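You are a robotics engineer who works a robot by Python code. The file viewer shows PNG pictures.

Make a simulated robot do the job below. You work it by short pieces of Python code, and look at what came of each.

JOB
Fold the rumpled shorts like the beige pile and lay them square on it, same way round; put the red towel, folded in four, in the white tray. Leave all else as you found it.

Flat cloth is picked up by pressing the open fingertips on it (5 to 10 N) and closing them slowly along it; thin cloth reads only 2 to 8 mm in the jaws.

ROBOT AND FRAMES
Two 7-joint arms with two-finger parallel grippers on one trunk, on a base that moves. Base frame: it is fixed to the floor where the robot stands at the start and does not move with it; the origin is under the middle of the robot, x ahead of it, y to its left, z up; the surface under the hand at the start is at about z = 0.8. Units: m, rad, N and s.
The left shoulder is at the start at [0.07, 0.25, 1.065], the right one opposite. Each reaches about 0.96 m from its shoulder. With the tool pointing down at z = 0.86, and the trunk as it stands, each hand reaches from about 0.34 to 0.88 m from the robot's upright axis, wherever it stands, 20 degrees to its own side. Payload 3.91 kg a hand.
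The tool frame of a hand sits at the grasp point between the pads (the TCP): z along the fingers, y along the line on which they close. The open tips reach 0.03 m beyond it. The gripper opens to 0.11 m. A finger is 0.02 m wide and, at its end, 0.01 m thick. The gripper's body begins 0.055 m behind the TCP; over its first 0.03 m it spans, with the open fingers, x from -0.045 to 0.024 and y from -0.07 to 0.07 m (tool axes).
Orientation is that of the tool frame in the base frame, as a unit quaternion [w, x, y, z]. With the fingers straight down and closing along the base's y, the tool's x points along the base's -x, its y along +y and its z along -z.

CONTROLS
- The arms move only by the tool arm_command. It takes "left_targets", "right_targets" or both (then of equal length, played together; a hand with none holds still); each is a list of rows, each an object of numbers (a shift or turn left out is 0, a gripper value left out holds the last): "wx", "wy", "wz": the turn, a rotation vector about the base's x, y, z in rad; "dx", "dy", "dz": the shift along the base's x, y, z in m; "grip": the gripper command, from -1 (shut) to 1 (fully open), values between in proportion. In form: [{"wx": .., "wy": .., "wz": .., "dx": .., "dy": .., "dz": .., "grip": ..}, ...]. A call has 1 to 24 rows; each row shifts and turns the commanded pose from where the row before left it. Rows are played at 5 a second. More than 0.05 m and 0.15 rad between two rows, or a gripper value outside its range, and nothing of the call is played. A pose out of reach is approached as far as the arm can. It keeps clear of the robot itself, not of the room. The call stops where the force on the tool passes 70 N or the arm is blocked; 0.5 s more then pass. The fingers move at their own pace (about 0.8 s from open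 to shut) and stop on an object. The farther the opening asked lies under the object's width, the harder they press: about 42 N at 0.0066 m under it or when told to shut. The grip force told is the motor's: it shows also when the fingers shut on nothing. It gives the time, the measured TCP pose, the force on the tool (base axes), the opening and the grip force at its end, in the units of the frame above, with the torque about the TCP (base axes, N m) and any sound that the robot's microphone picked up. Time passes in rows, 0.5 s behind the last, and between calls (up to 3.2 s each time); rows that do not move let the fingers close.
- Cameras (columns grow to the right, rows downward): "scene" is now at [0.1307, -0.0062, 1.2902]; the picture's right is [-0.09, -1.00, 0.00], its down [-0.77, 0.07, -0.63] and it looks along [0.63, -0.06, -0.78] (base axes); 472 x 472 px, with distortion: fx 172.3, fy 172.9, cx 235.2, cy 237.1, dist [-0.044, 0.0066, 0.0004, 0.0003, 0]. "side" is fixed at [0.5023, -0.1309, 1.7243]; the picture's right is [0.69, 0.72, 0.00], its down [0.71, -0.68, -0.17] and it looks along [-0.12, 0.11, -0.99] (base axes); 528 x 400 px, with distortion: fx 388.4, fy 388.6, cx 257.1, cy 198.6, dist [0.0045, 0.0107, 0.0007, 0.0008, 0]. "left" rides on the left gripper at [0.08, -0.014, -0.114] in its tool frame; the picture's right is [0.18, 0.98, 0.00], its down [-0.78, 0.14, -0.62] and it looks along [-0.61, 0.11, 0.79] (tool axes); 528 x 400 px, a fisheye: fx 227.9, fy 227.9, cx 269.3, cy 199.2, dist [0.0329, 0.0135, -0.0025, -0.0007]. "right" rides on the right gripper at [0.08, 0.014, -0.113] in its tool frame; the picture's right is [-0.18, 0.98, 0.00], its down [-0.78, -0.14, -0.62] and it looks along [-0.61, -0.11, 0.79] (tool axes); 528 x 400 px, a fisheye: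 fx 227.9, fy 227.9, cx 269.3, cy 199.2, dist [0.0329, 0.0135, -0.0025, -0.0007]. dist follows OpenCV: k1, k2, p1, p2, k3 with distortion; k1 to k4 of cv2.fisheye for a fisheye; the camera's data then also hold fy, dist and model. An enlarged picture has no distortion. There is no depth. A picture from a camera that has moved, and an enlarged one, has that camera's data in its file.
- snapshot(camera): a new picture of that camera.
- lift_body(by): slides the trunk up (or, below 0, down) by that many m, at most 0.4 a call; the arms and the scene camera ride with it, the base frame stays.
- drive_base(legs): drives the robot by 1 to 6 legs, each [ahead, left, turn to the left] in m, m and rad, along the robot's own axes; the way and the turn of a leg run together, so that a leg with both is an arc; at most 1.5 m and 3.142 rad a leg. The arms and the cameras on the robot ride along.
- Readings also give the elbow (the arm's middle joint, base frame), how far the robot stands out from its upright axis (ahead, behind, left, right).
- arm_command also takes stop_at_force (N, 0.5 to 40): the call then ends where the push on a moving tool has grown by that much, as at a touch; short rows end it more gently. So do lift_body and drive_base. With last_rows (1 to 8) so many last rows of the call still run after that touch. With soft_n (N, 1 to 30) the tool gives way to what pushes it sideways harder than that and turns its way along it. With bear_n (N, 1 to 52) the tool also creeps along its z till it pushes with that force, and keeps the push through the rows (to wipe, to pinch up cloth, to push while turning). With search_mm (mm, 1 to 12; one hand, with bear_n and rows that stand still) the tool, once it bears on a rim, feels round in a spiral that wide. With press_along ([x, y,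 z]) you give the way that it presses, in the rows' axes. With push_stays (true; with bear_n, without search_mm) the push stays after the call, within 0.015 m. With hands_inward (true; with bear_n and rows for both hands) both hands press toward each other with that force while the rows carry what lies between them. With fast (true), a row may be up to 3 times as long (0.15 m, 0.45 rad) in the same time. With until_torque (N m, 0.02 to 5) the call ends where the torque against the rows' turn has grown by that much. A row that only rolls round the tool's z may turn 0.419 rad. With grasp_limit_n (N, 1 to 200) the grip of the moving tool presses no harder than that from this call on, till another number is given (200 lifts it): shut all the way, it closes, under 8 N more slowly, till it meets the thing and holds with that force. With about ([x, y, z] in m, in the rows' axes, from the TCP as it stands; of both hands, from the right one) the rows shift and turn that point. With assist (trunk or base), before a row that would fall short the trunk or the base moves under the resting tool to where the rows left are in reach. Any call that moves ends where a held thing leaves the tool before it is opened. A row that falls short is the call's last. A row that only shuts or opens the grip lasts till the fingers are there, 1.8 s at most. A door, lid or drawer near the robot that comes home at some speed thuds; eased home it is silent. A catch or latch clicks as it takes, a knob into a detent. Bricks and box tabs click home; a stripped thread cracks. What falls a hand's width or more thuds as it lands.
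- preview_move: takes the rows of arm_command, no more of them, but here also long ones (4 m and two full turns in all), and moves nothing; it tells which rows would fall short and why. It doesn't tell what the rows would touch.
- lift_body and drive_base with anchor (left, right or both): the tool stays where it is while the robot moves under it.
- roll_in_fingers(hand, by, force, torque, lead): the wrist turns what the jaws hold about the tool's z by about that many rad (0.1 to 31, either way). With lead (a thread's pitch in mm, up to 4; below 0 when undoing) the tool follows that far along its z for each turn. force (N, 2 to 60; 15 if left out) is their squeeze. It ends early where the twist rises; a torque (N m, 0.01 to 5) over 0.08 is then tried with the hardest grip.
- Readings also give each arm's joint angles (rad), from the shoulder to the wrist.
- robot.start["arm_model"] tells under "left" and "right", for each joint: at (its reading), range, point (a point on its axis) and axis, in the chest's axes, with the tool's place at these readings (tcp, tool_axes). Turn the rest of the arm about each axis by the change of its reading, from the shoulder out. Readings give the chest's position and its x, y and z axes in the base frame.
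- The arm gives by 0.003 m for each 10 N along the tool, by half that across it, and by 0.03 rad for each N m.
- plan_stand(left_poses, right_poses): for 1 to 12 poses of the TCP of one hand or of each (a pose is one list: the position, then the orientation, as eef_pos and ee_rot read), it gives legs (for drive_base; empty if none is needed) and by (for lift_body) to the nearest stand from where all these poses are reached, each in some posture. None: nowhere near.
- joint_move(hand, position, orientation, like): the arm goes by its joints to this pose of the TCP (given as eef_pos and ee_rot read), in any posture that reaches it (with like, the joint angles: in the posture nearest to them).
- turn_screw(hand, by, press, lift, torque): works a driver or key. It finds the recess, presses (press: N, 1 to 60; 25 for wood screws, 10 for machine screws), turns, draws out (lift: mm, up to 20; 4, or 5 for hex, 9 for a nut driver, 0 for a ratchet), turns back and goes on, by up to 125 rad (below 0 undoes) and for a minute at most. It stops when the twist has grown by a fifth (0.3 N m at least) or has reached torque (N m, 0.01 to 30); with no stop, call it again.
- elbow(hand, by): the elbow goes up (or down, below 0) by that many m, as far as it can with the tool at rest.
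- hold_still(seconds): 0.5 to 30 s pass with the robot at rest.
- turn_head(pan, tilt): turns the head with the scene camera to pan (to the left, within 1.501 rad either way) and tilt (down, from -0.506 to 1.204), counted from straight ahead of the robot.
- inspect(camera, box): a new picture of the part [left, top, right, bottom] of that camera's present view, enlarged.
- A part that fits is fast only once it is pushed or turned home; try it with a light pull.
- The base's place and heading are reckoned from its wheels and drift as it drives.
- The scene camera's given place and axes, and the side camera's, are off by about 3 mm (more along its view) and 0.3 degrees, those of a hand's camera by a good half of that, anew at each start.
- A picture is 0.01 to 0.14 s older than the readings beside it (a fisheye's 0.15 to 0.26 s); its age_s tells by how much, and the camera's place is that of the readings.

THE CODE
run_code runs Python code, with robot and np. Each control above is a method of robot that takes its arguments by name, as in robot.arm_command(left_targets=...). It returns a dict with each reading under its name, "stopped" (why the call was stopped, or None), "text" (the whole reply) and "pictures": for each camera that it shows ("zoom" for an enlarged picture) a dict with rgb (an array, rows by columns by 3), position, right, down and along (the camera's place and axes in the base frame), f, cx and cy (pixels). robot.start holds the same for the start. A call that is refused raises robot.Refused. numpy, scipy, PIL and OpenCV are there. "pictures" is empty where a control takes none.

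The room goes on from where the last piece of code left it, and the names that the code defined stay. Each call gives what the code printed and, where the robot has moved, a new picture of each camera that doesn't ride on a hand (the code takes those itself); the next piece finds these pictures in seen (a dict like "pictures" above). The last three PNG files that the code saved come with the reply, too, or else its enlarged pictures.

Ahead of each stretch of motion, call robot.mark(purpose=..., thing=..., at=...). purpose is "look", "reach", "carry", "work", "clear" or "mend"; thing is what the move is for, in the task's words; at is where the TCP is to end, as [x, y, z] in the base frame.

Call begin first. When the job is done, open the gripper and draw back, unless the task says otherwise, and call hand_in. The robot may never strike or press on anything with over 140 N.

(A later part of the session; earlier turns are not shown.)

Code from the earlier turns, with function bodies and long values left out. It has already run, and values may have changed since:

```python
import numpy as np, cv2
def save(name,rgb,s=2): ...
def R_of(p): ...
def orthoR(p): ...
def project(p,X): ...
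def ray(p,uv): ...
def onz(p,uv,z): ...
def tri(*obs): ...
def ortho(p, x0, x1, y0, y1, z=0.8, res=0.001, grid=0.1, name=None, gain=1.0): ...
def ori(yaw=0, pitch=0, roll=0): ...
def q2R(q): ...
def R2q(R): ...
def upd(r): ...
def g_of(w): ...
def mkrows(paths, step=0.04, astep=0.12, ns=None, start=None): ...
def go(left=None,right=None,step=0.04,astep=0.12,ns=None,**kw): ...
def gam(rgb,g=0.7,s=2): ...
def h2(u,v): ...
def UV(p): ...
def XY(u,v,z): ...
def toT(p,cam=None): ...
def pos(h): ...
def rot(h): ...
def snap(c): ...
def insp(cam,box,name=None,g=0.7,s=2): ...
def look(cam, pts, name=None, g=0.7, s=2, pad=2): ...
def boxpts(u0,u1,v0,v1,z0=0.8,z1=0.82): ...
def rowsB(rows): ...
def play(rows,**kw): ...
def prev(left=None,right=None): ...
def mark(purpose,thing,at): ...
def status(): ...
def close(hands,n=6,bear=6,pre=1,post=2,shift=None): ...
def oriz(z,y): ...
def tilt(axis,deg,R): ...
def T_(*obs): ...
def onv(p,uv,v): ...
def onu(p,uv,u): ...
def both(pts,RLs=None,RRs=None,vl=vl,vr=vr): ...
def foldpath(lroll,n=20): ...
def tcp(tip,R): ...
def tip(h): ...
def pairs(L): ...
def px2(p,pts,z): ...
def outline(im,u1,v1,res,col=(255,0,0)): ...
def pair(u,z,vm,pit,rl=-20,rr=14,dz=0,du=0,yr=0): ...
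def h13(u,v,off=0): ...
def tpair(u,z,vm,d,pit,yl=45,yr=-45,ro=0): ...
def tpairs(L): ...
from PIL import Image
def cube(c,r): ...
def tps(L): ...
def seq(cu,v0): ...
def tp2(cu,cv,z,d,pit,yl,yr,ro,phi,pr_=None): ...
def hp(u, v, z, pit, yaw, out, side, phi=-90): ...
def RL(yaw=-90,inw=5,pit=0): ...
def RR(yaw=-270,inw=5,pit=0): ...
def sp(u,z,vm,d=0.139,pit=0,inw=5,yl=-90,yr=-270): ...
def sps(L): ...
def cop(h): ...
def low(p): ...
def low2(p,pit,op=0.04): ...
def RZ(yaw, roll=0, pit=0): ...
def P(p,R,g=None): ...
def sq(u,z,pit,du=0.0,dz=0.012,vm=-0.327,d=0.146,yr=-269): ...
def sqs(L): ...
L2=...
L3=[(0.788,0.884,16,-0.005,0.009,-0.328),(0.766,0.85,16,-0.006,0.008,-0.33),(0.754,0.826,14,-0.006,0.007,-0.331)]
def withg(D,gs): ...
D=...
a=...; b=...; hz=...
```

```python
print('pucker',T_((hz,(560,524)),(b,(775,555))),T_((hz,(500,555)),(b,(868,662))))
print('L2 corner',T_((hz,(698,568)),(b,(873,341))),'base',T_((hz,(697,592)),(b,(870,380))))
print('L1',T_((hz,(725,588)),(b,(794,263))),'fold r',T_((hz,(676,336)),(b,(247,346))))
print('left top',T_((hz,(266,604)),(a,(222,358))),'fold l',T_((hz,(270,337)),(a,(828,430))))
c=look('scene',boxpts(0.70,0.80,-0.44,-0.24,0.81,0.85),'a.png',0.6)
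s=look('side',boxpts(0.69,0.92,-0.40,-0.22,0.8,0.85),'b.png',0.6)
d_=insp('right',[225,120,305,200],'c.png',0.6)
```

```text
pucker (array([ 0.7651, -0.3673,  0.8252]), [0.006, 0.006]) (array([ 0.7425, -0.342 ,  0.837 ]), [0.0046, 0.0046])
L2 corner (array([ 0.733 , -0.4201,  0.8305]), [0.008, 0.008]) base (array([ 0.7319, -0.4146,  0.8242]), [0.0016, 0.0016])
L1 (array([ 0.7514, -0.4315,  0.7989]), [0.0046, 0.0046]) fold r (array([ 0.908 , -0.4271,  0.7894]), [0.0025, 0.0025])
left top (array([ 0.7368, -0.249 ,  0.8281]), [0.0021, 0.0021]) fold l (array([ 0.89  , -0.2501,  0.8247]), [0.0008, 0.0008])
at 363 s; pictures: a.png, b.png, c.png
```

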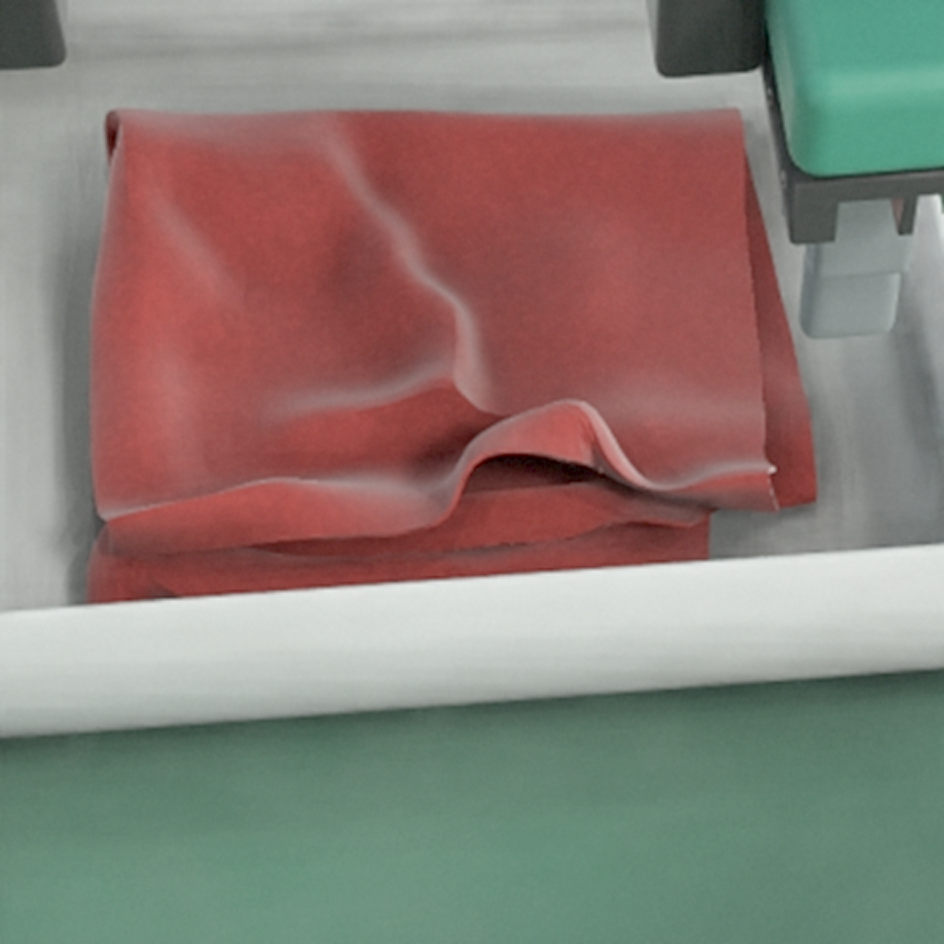

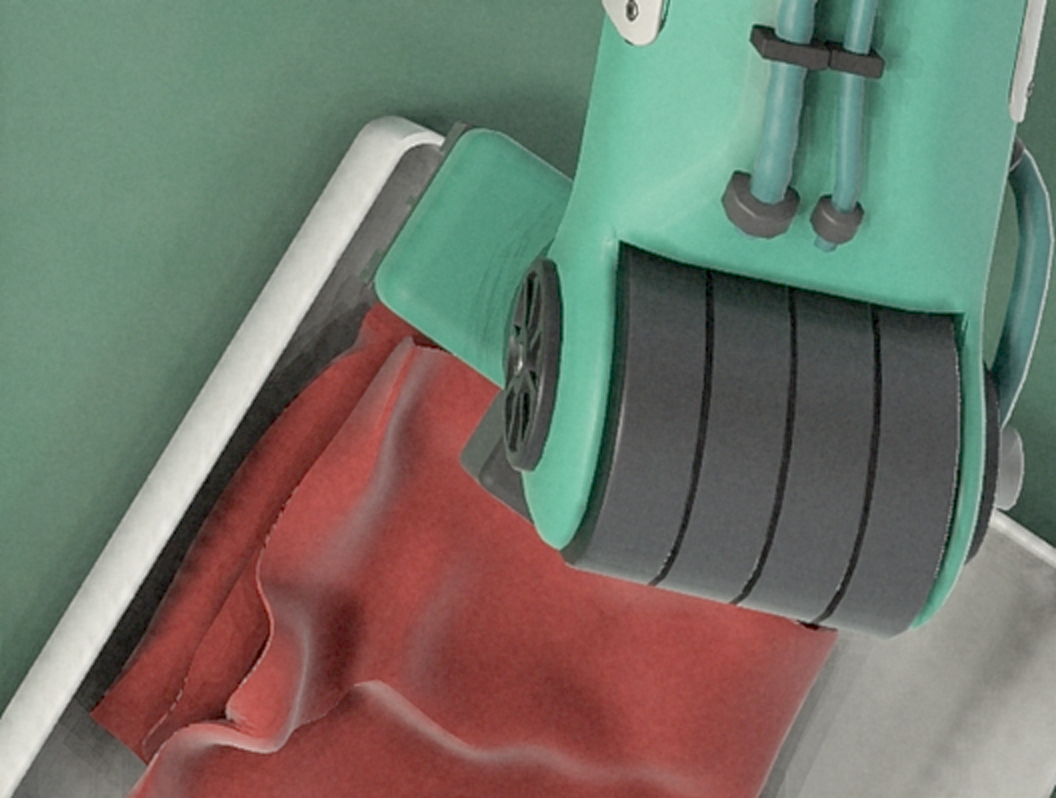

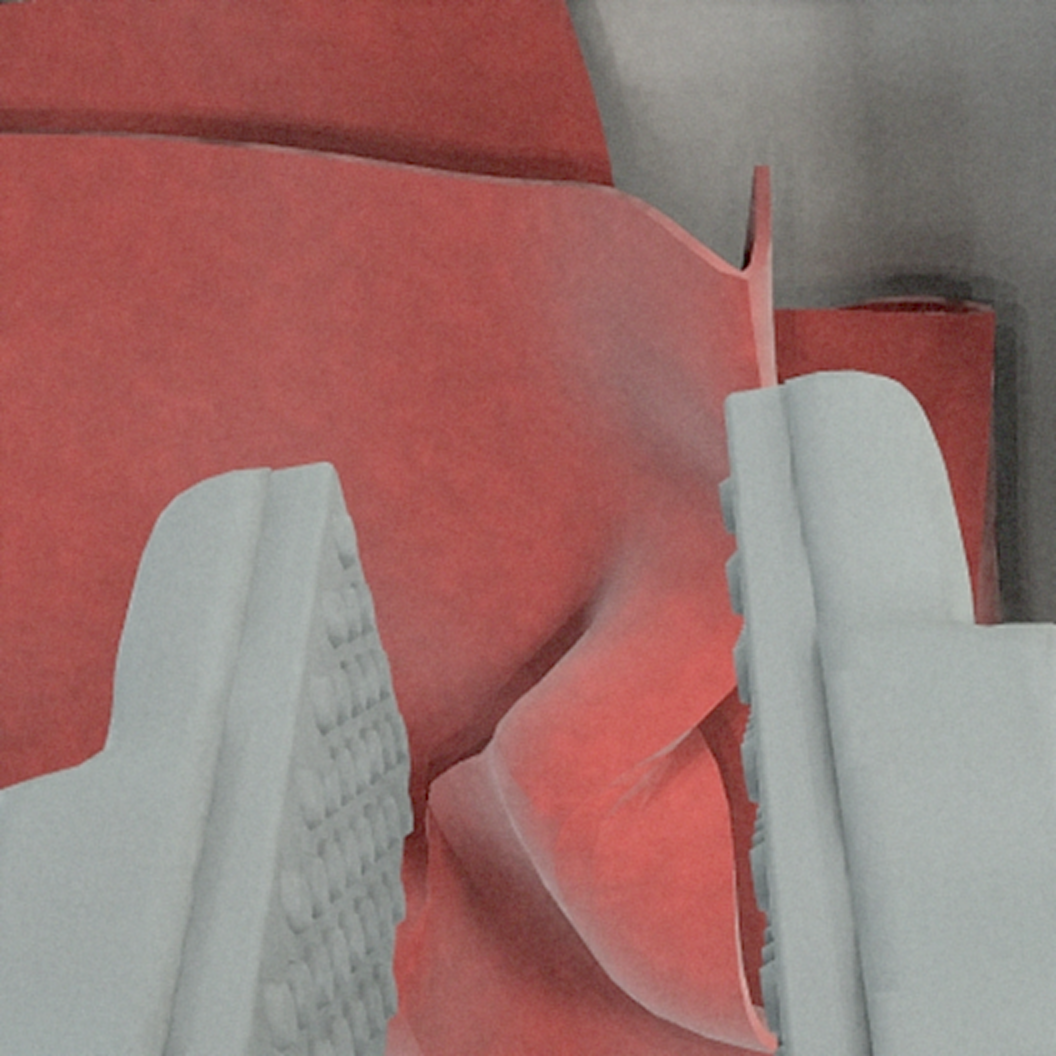

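```python
print(onz(d_,[h2(745,270),h2(770,385)],0.824).round(3))
Rg=RR(-269,0,1)
Lr=[P([0.733,-0.411,0.85],Rg,g_of(0.024)),P([0.733,-0.408,0.8145],Rg,g_of(0.024))]
Ll=[P([0.66,-0.15,0.97],RL(-85,0,8),0.0),P([0.58,-0.08,1.0],RL(-80,0,8),1.0)]
if prev(left=Ll,right=Lr):
    mark('work','red towel: smooth its top edge',Lr[-1][0])
    go(left=Ll,right=Lr,step=0.03)
    a=insp('right',[190,110,330,210],'a.png',0.65)
    close(['right'],n=3,bear=0,pre=0,post=2)
    status()
    b=insp('right',[190,110,330,210],'b.png',0.65)
    hz=look('scene',boxpts(0.68,0.93,-0.46,-0.22,0.8,0.86),'c.png',0.65)
```

```text
[[ 0.732 -0.416  0.824]
 [ 0.731 -0.406  0.824]]
preview: every row is in reach
note: ["left joints allow a turn about the tool's z of: [2.793, -3.142]", "right joints allow a turn about the tool's z of: [0.349, -5.585]"]
note: ["right joints allow a turn about the tool's z of: [0.349, -5.585]"]
t 367.9 stopped: None
left [ 0.5749 -0.0803  1.029 ] z [ 0.14  0.   -0.99] y [0.98 0.17 0.14] F [1.1 0.6 0.9] w 0.11 gf 0.1 q [ 1.76  1.01 -1.78  2.21  1.48 -1.43 -0.19] elb [0.39 0.25 1.25]
right [ 0.7307 -0.4071  0.8445] z [ 0.02  0.   -1.  ] y [-1.   -0.02 -0.02] F [ 0.5  0.9 -1. ] w 0.0022 gf 28.7 q [ 1.33  0.4  -1.67  1.41 -1.79  1.34  2.61] elb [ 0.53 -0.71  1.12]
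at 368 s; pictures: scene, side, a.png, b.png, c.png
```

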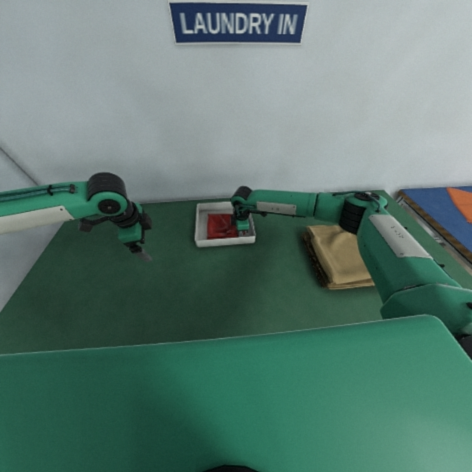

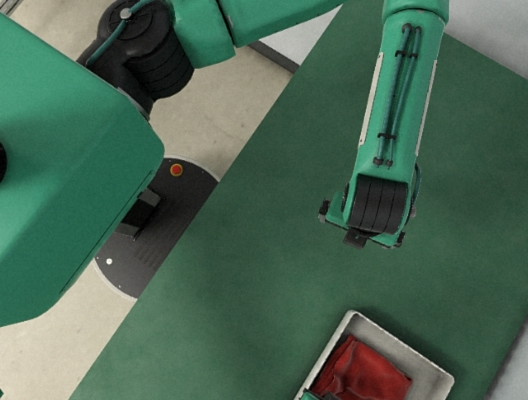

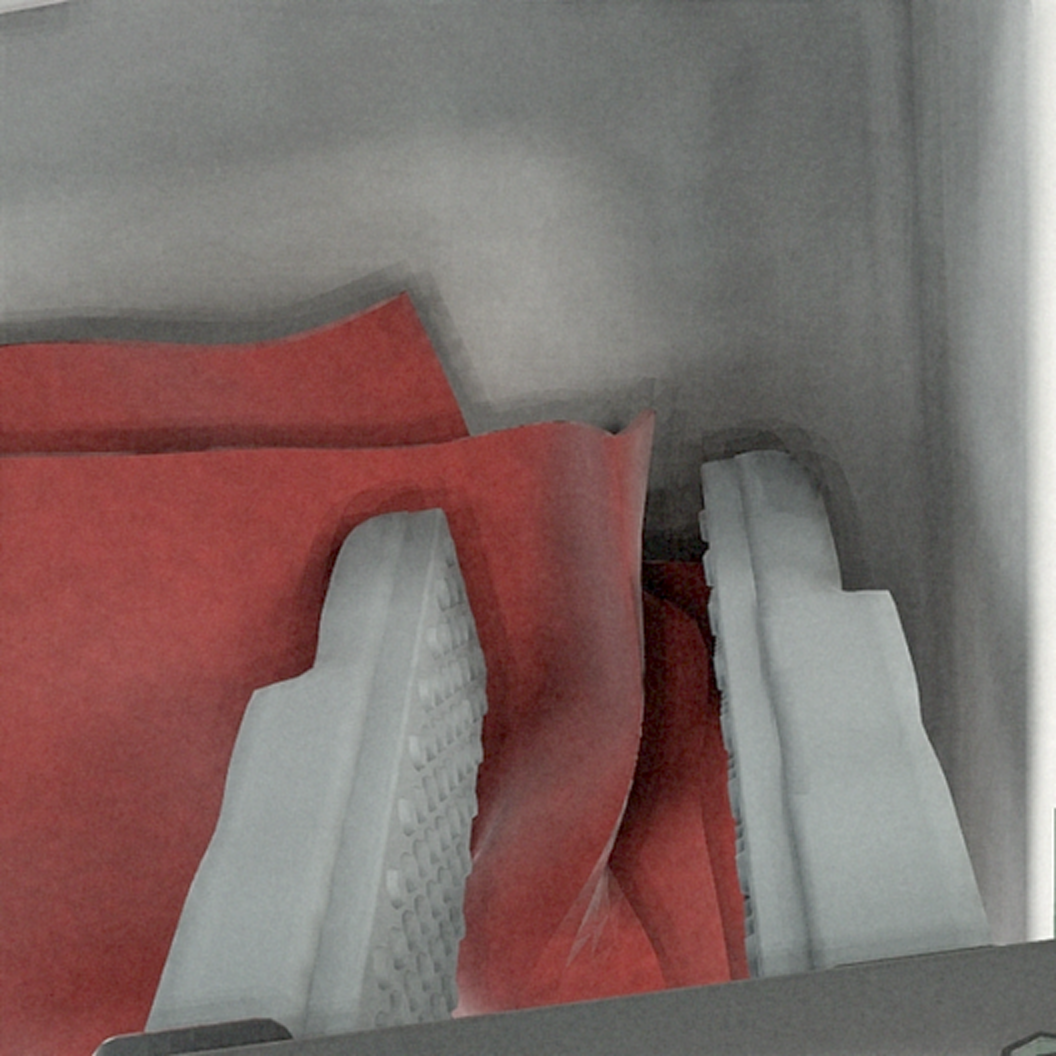

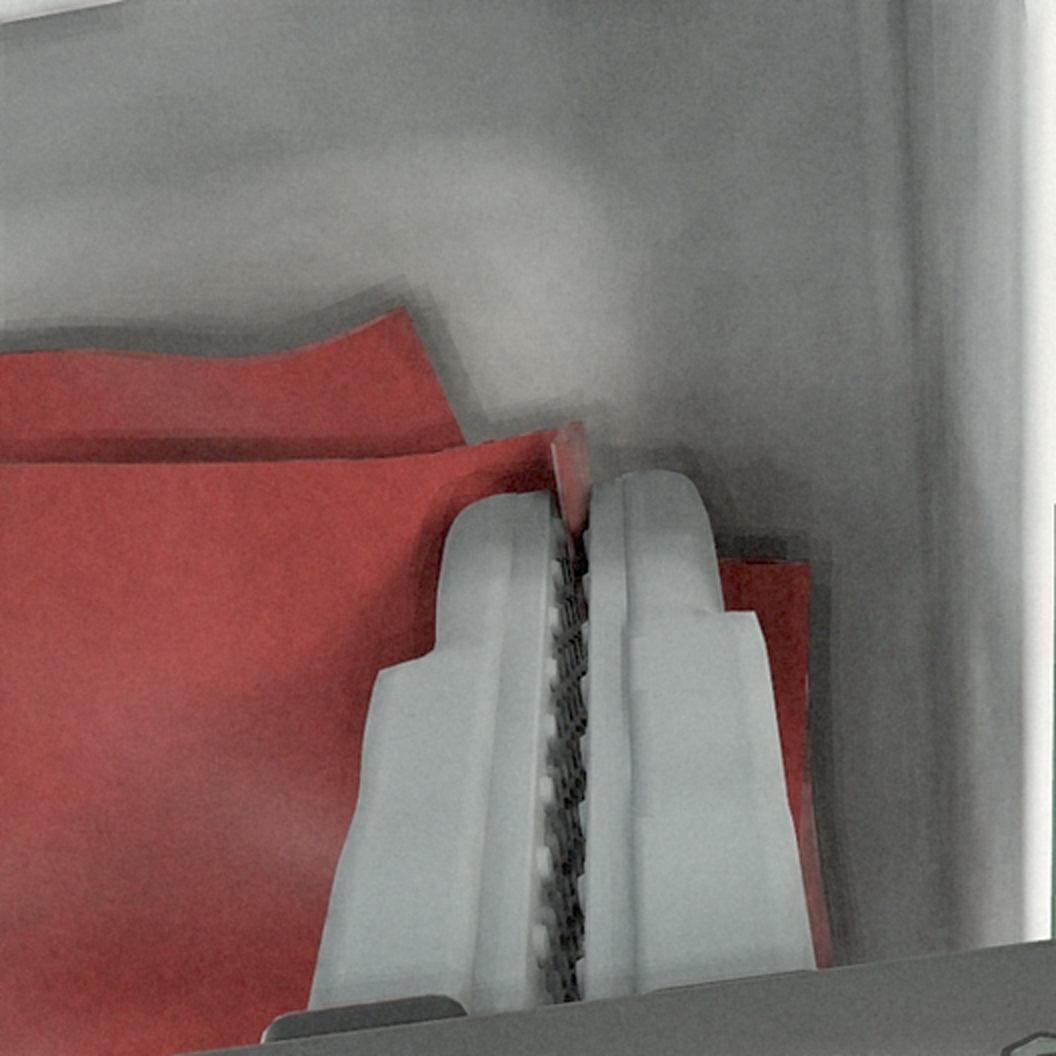

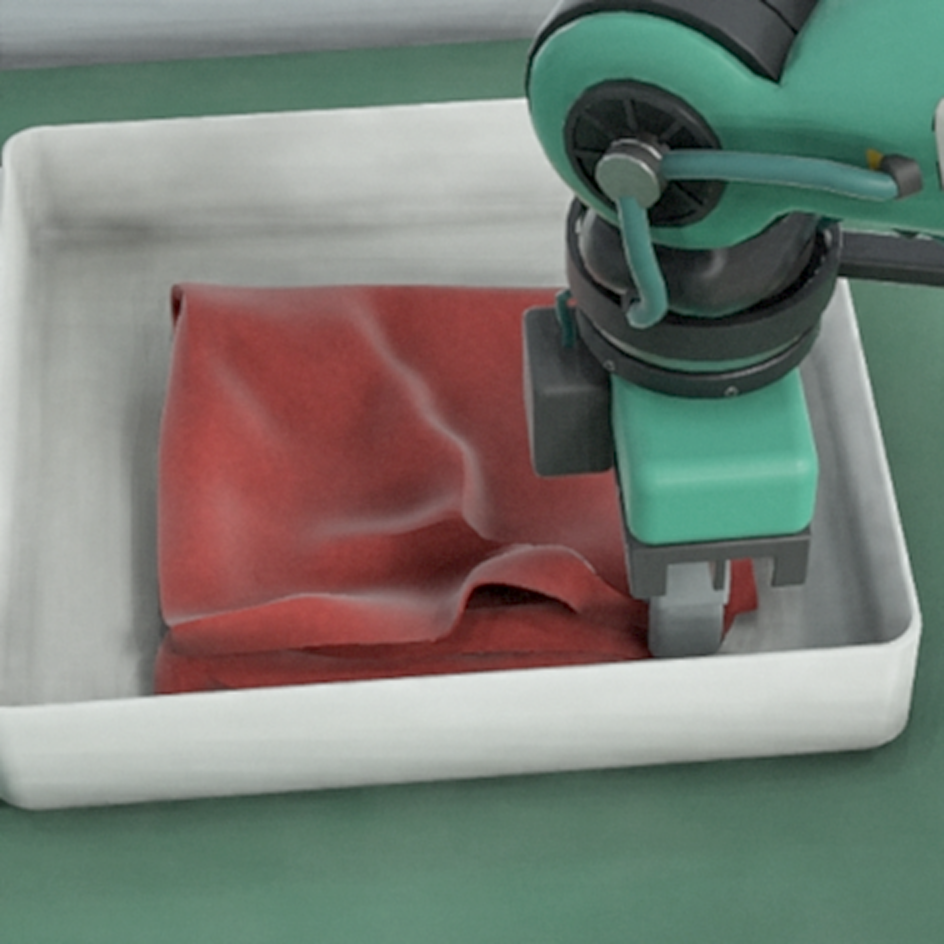

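```python
go(right=[(pos('right')+[0.0,-0.014,0.002],None,None)],step=0.007)
hz=look('scene',boxpts(0.68,0.93,-0.46,-0.22,0.8,0.86),'a.png',0.65)
t=tip('right')
Lr=[P(t,Rg,g_of(0.012)),P(t+[-0.004,0,0.004],Rg,g_of(0.016)),P(t+[-0.006,0,0.04],Rg,g_of(0.018)),P([0.72,-0.45,0.91],RR(-267,0,5),g_of(0.03))]
mark('clear','red towel: let go',Lr[-1][0])
go(right=Lr,step=0.025)
status()
hz=look('scene',boxpts(0.68,0.93,-0.46,-0.22,0.8,0.86),'b.png',0.65)
b=look('right',boxpts(0.70,0.93,-0.45,-0.22,0.8,0.82),'c.png',0.7)
```

```text
note: ["right joints allow a turn about the tool's z of: [0.349, -5.585]"]
note: ["right joints allow a turn about the tool's z of: [0.349, -5.585]"]
t 371.0 stopped: None
left [ 0.5751 -0.0805  1.0289] z [ 0.14  0.   -0.99] y [0.98 0.18 0.14] F [1.1 0.6 0.9] w 0.11 gf 0.0 q [ 1.76  1.01 -1.78  2.21  1.49 -1.43 -0.19] elb [0.39 0.25 1.25]
right [ 0.7175 -0.45    0.9398] z [ 0.09  0.01 -1.  ] y [-0.99 -0.05 -0.09] F [ 0.7  1.2 -0.8] w 0.0304 gf 0.0 q [ 1.46  0.56 -1.63  1.64 -1.76  1.41  2.63] elb [ 0.51 -0.77  1.18]
at 371 s; pictures: scene, side, a.png, b.png, c.png
```

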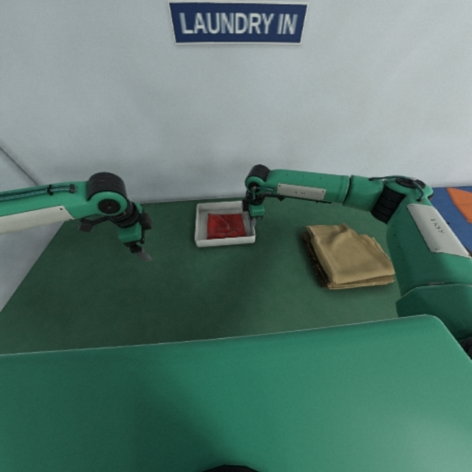

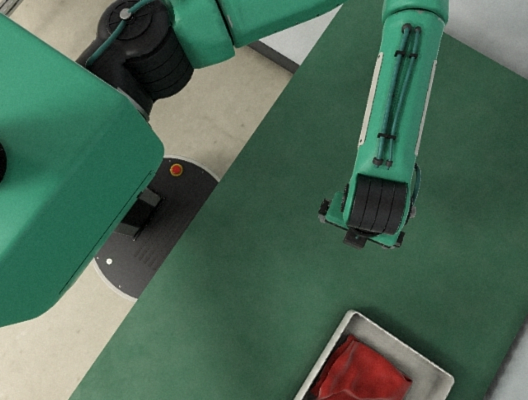

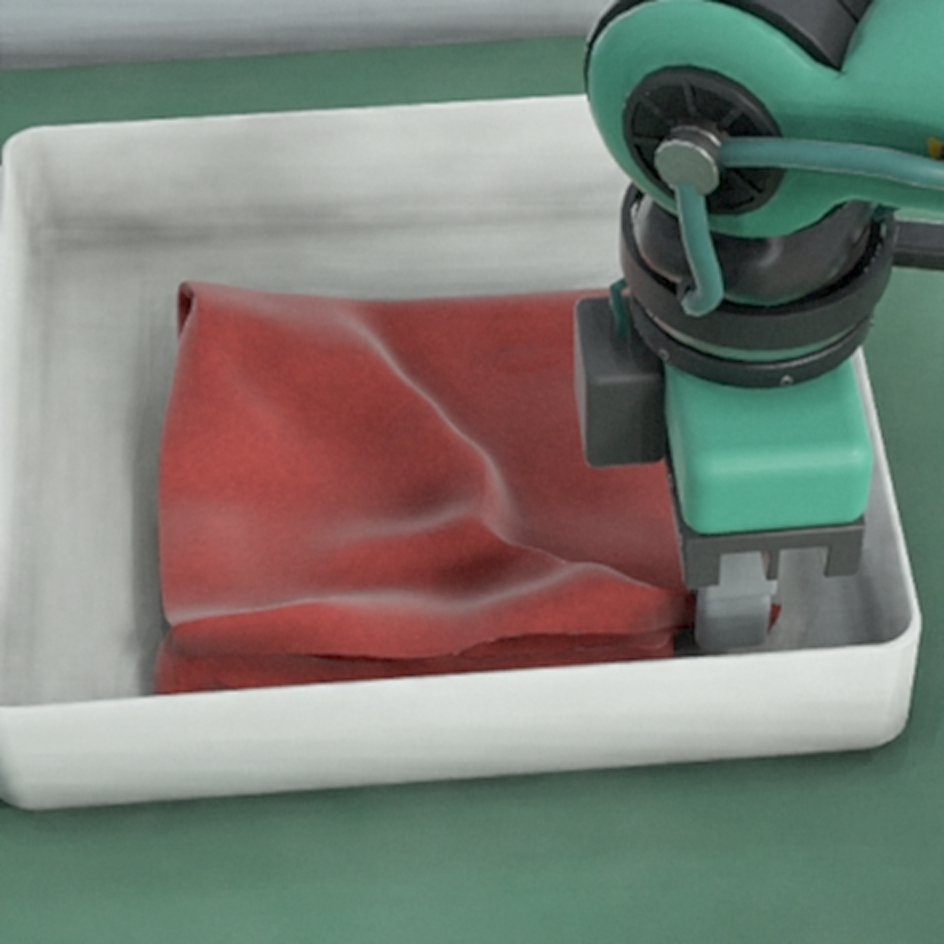

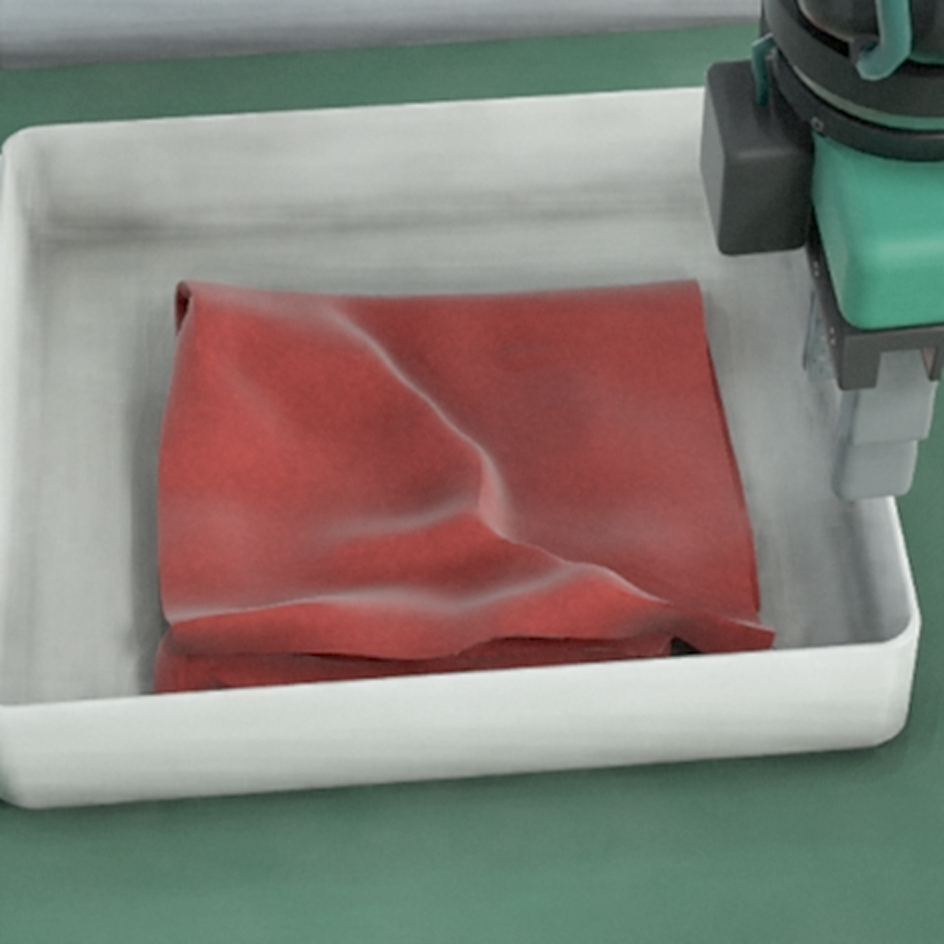

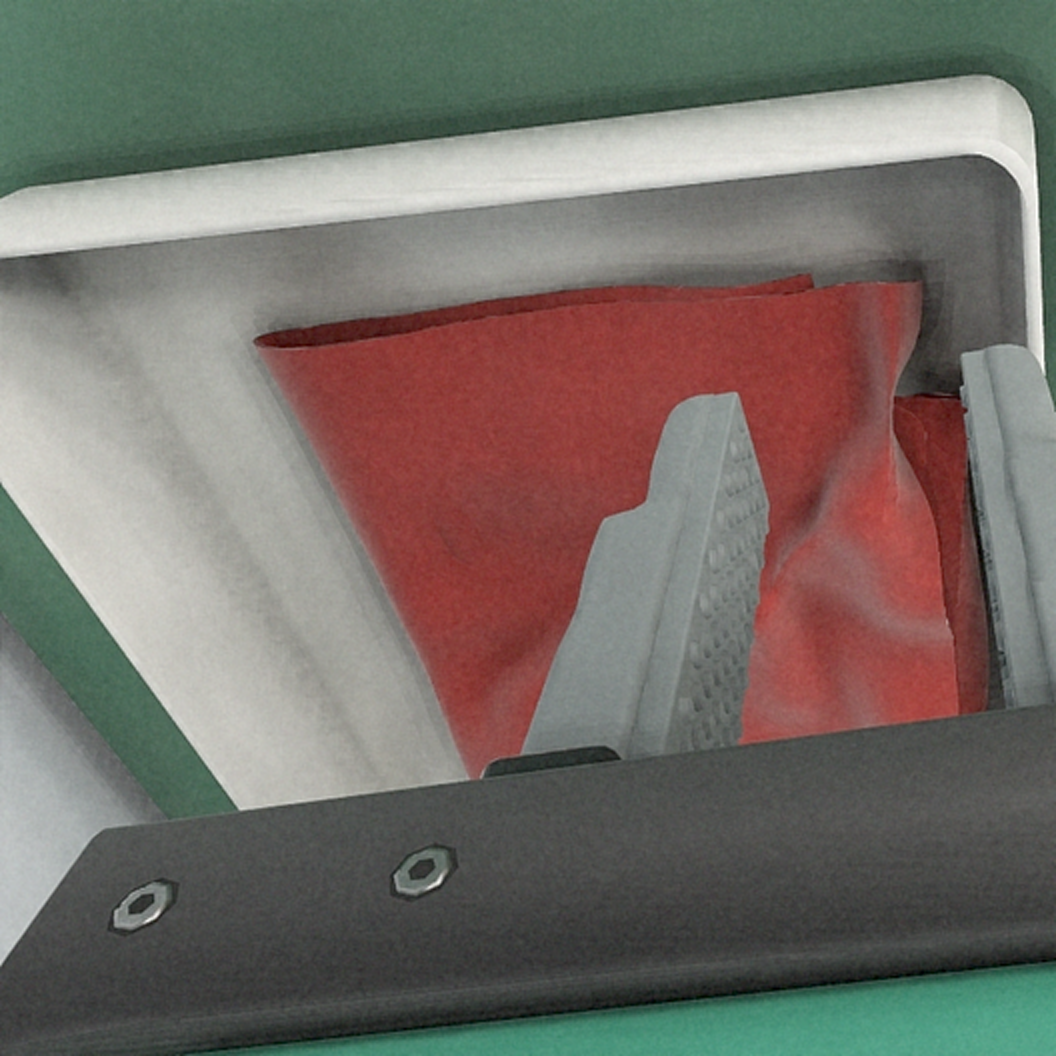

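```python
Lr=[P([0.66,-0.49,0.97],RR(-260,0,8),0.3),P([0.58,-0.53,1.02],RR(-250,0,8),1.0)]
if prev(right=Lr):
    mark('clear','hands clear of the work',Lr[-1][0])
    go(right=Lr,step=0.04)
    status()
    a=look('scene',boxpts(0.66,0.96,-0.48,-0.18,0.8,0.86),'a.png',0.7)
    b=look('scene',boxpts(0.38,0.78,-1.04,-0.64,0.8,0.9),'b.png',0.75)
    s=look('side',boxpts(0.66,0.97,-0.5,-0.17,0.8,0.86),None)
    o=ortho(s,0.64,1.0,-0.52,-0.14,z=0.852,res=0.0005,grid=0.02)
    r_=look('right',boxpts(0.66,0.97,-0.5,-0.17,0.8,0.86),None)
    o2=ortho(r_,0.64,1.0,-0.52,-0.14,z=0.812,res=0.0005,grid=0.02)
    Image.fromarray(np.hstack([o,o2])).save('c.png')
```

```text
preview: every row is in reach
note: ["right joints allow a turn about the tool's z of: [0.524, -5.411]"]
t 373.4 stopped: None
left [ 0.575  -0.0808  1.0293] z [ 0.14  0.01 -0.99] y [0.98 0.17 0.14] F [1.1 0.6 0.8] w 0.11 gf 0.1 q [ 1.76  1.01 -1.77  2.21  1.49 -1.43 -0.19] elb [0.39 0.25 1.25]
right [ 0.5765 -0.5296  1.0495] z [ 0.14 -0.   -0.99] y [-0.93 -0.35 -0.13] F [ 0.3  1.2 -1.1] w 0.11 gf 0.1 q [ 1.64  0.91 -1.57  2.19 -1.64  1.55  2.5 ] elb [ 0.42 -0.88  1.23]
at 373 s; pictures: scene, side, a.png, b.png, c.png
```

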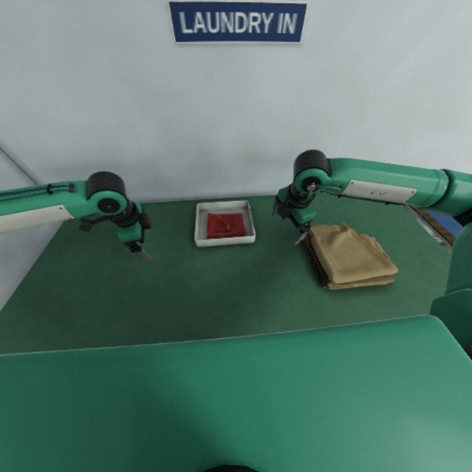

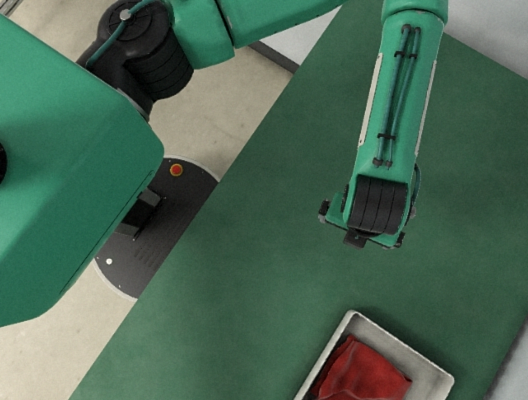

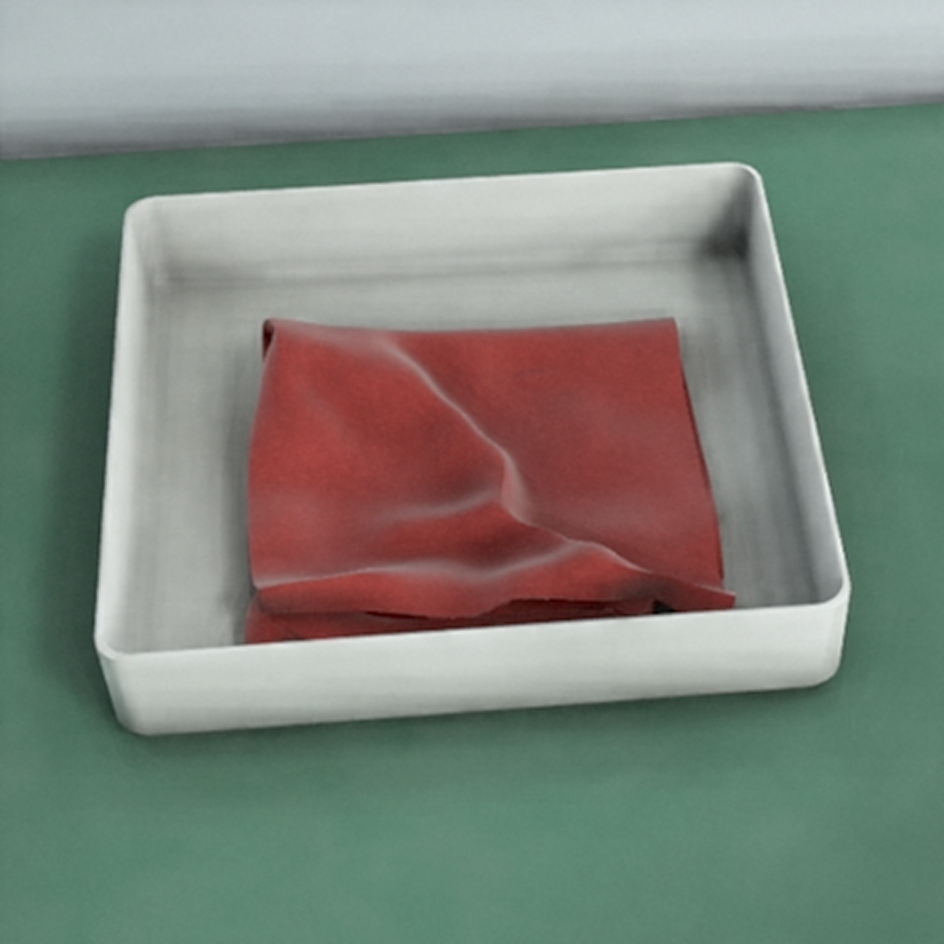

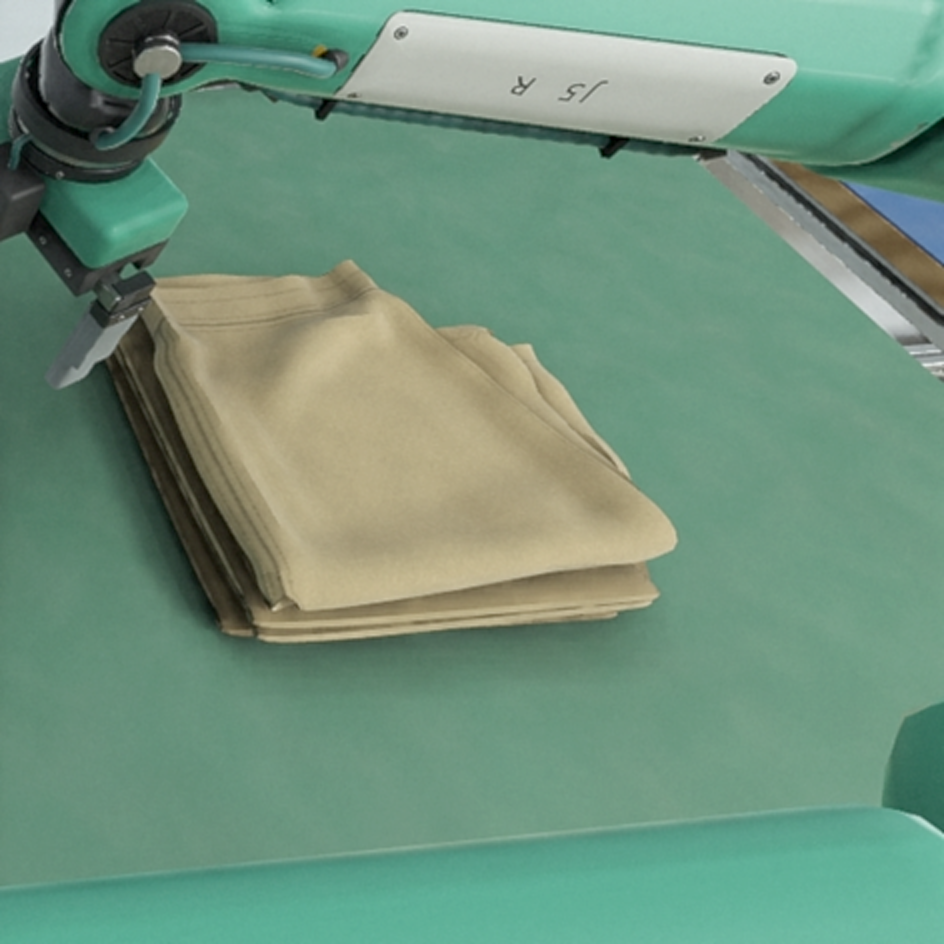

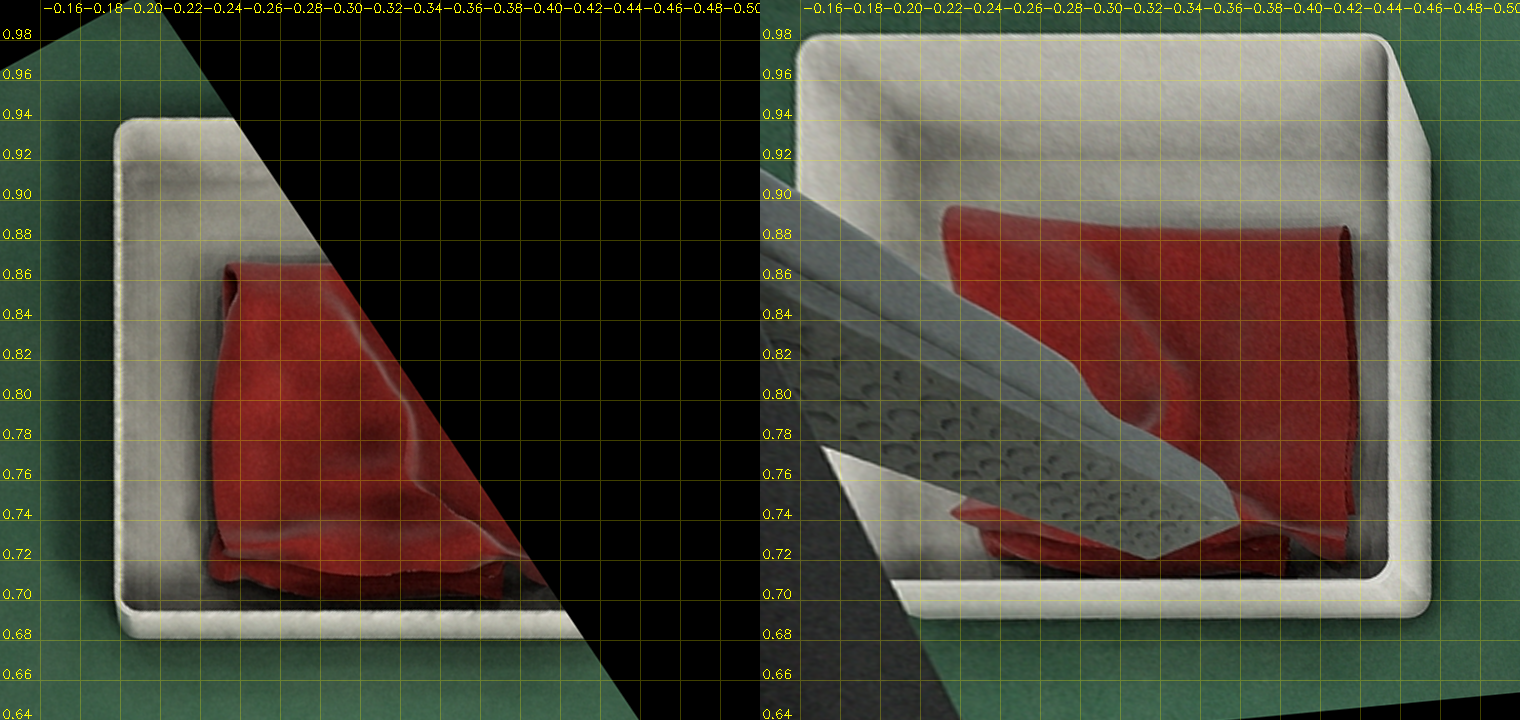

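Request:
hand_in()

```text
Handed in.
```

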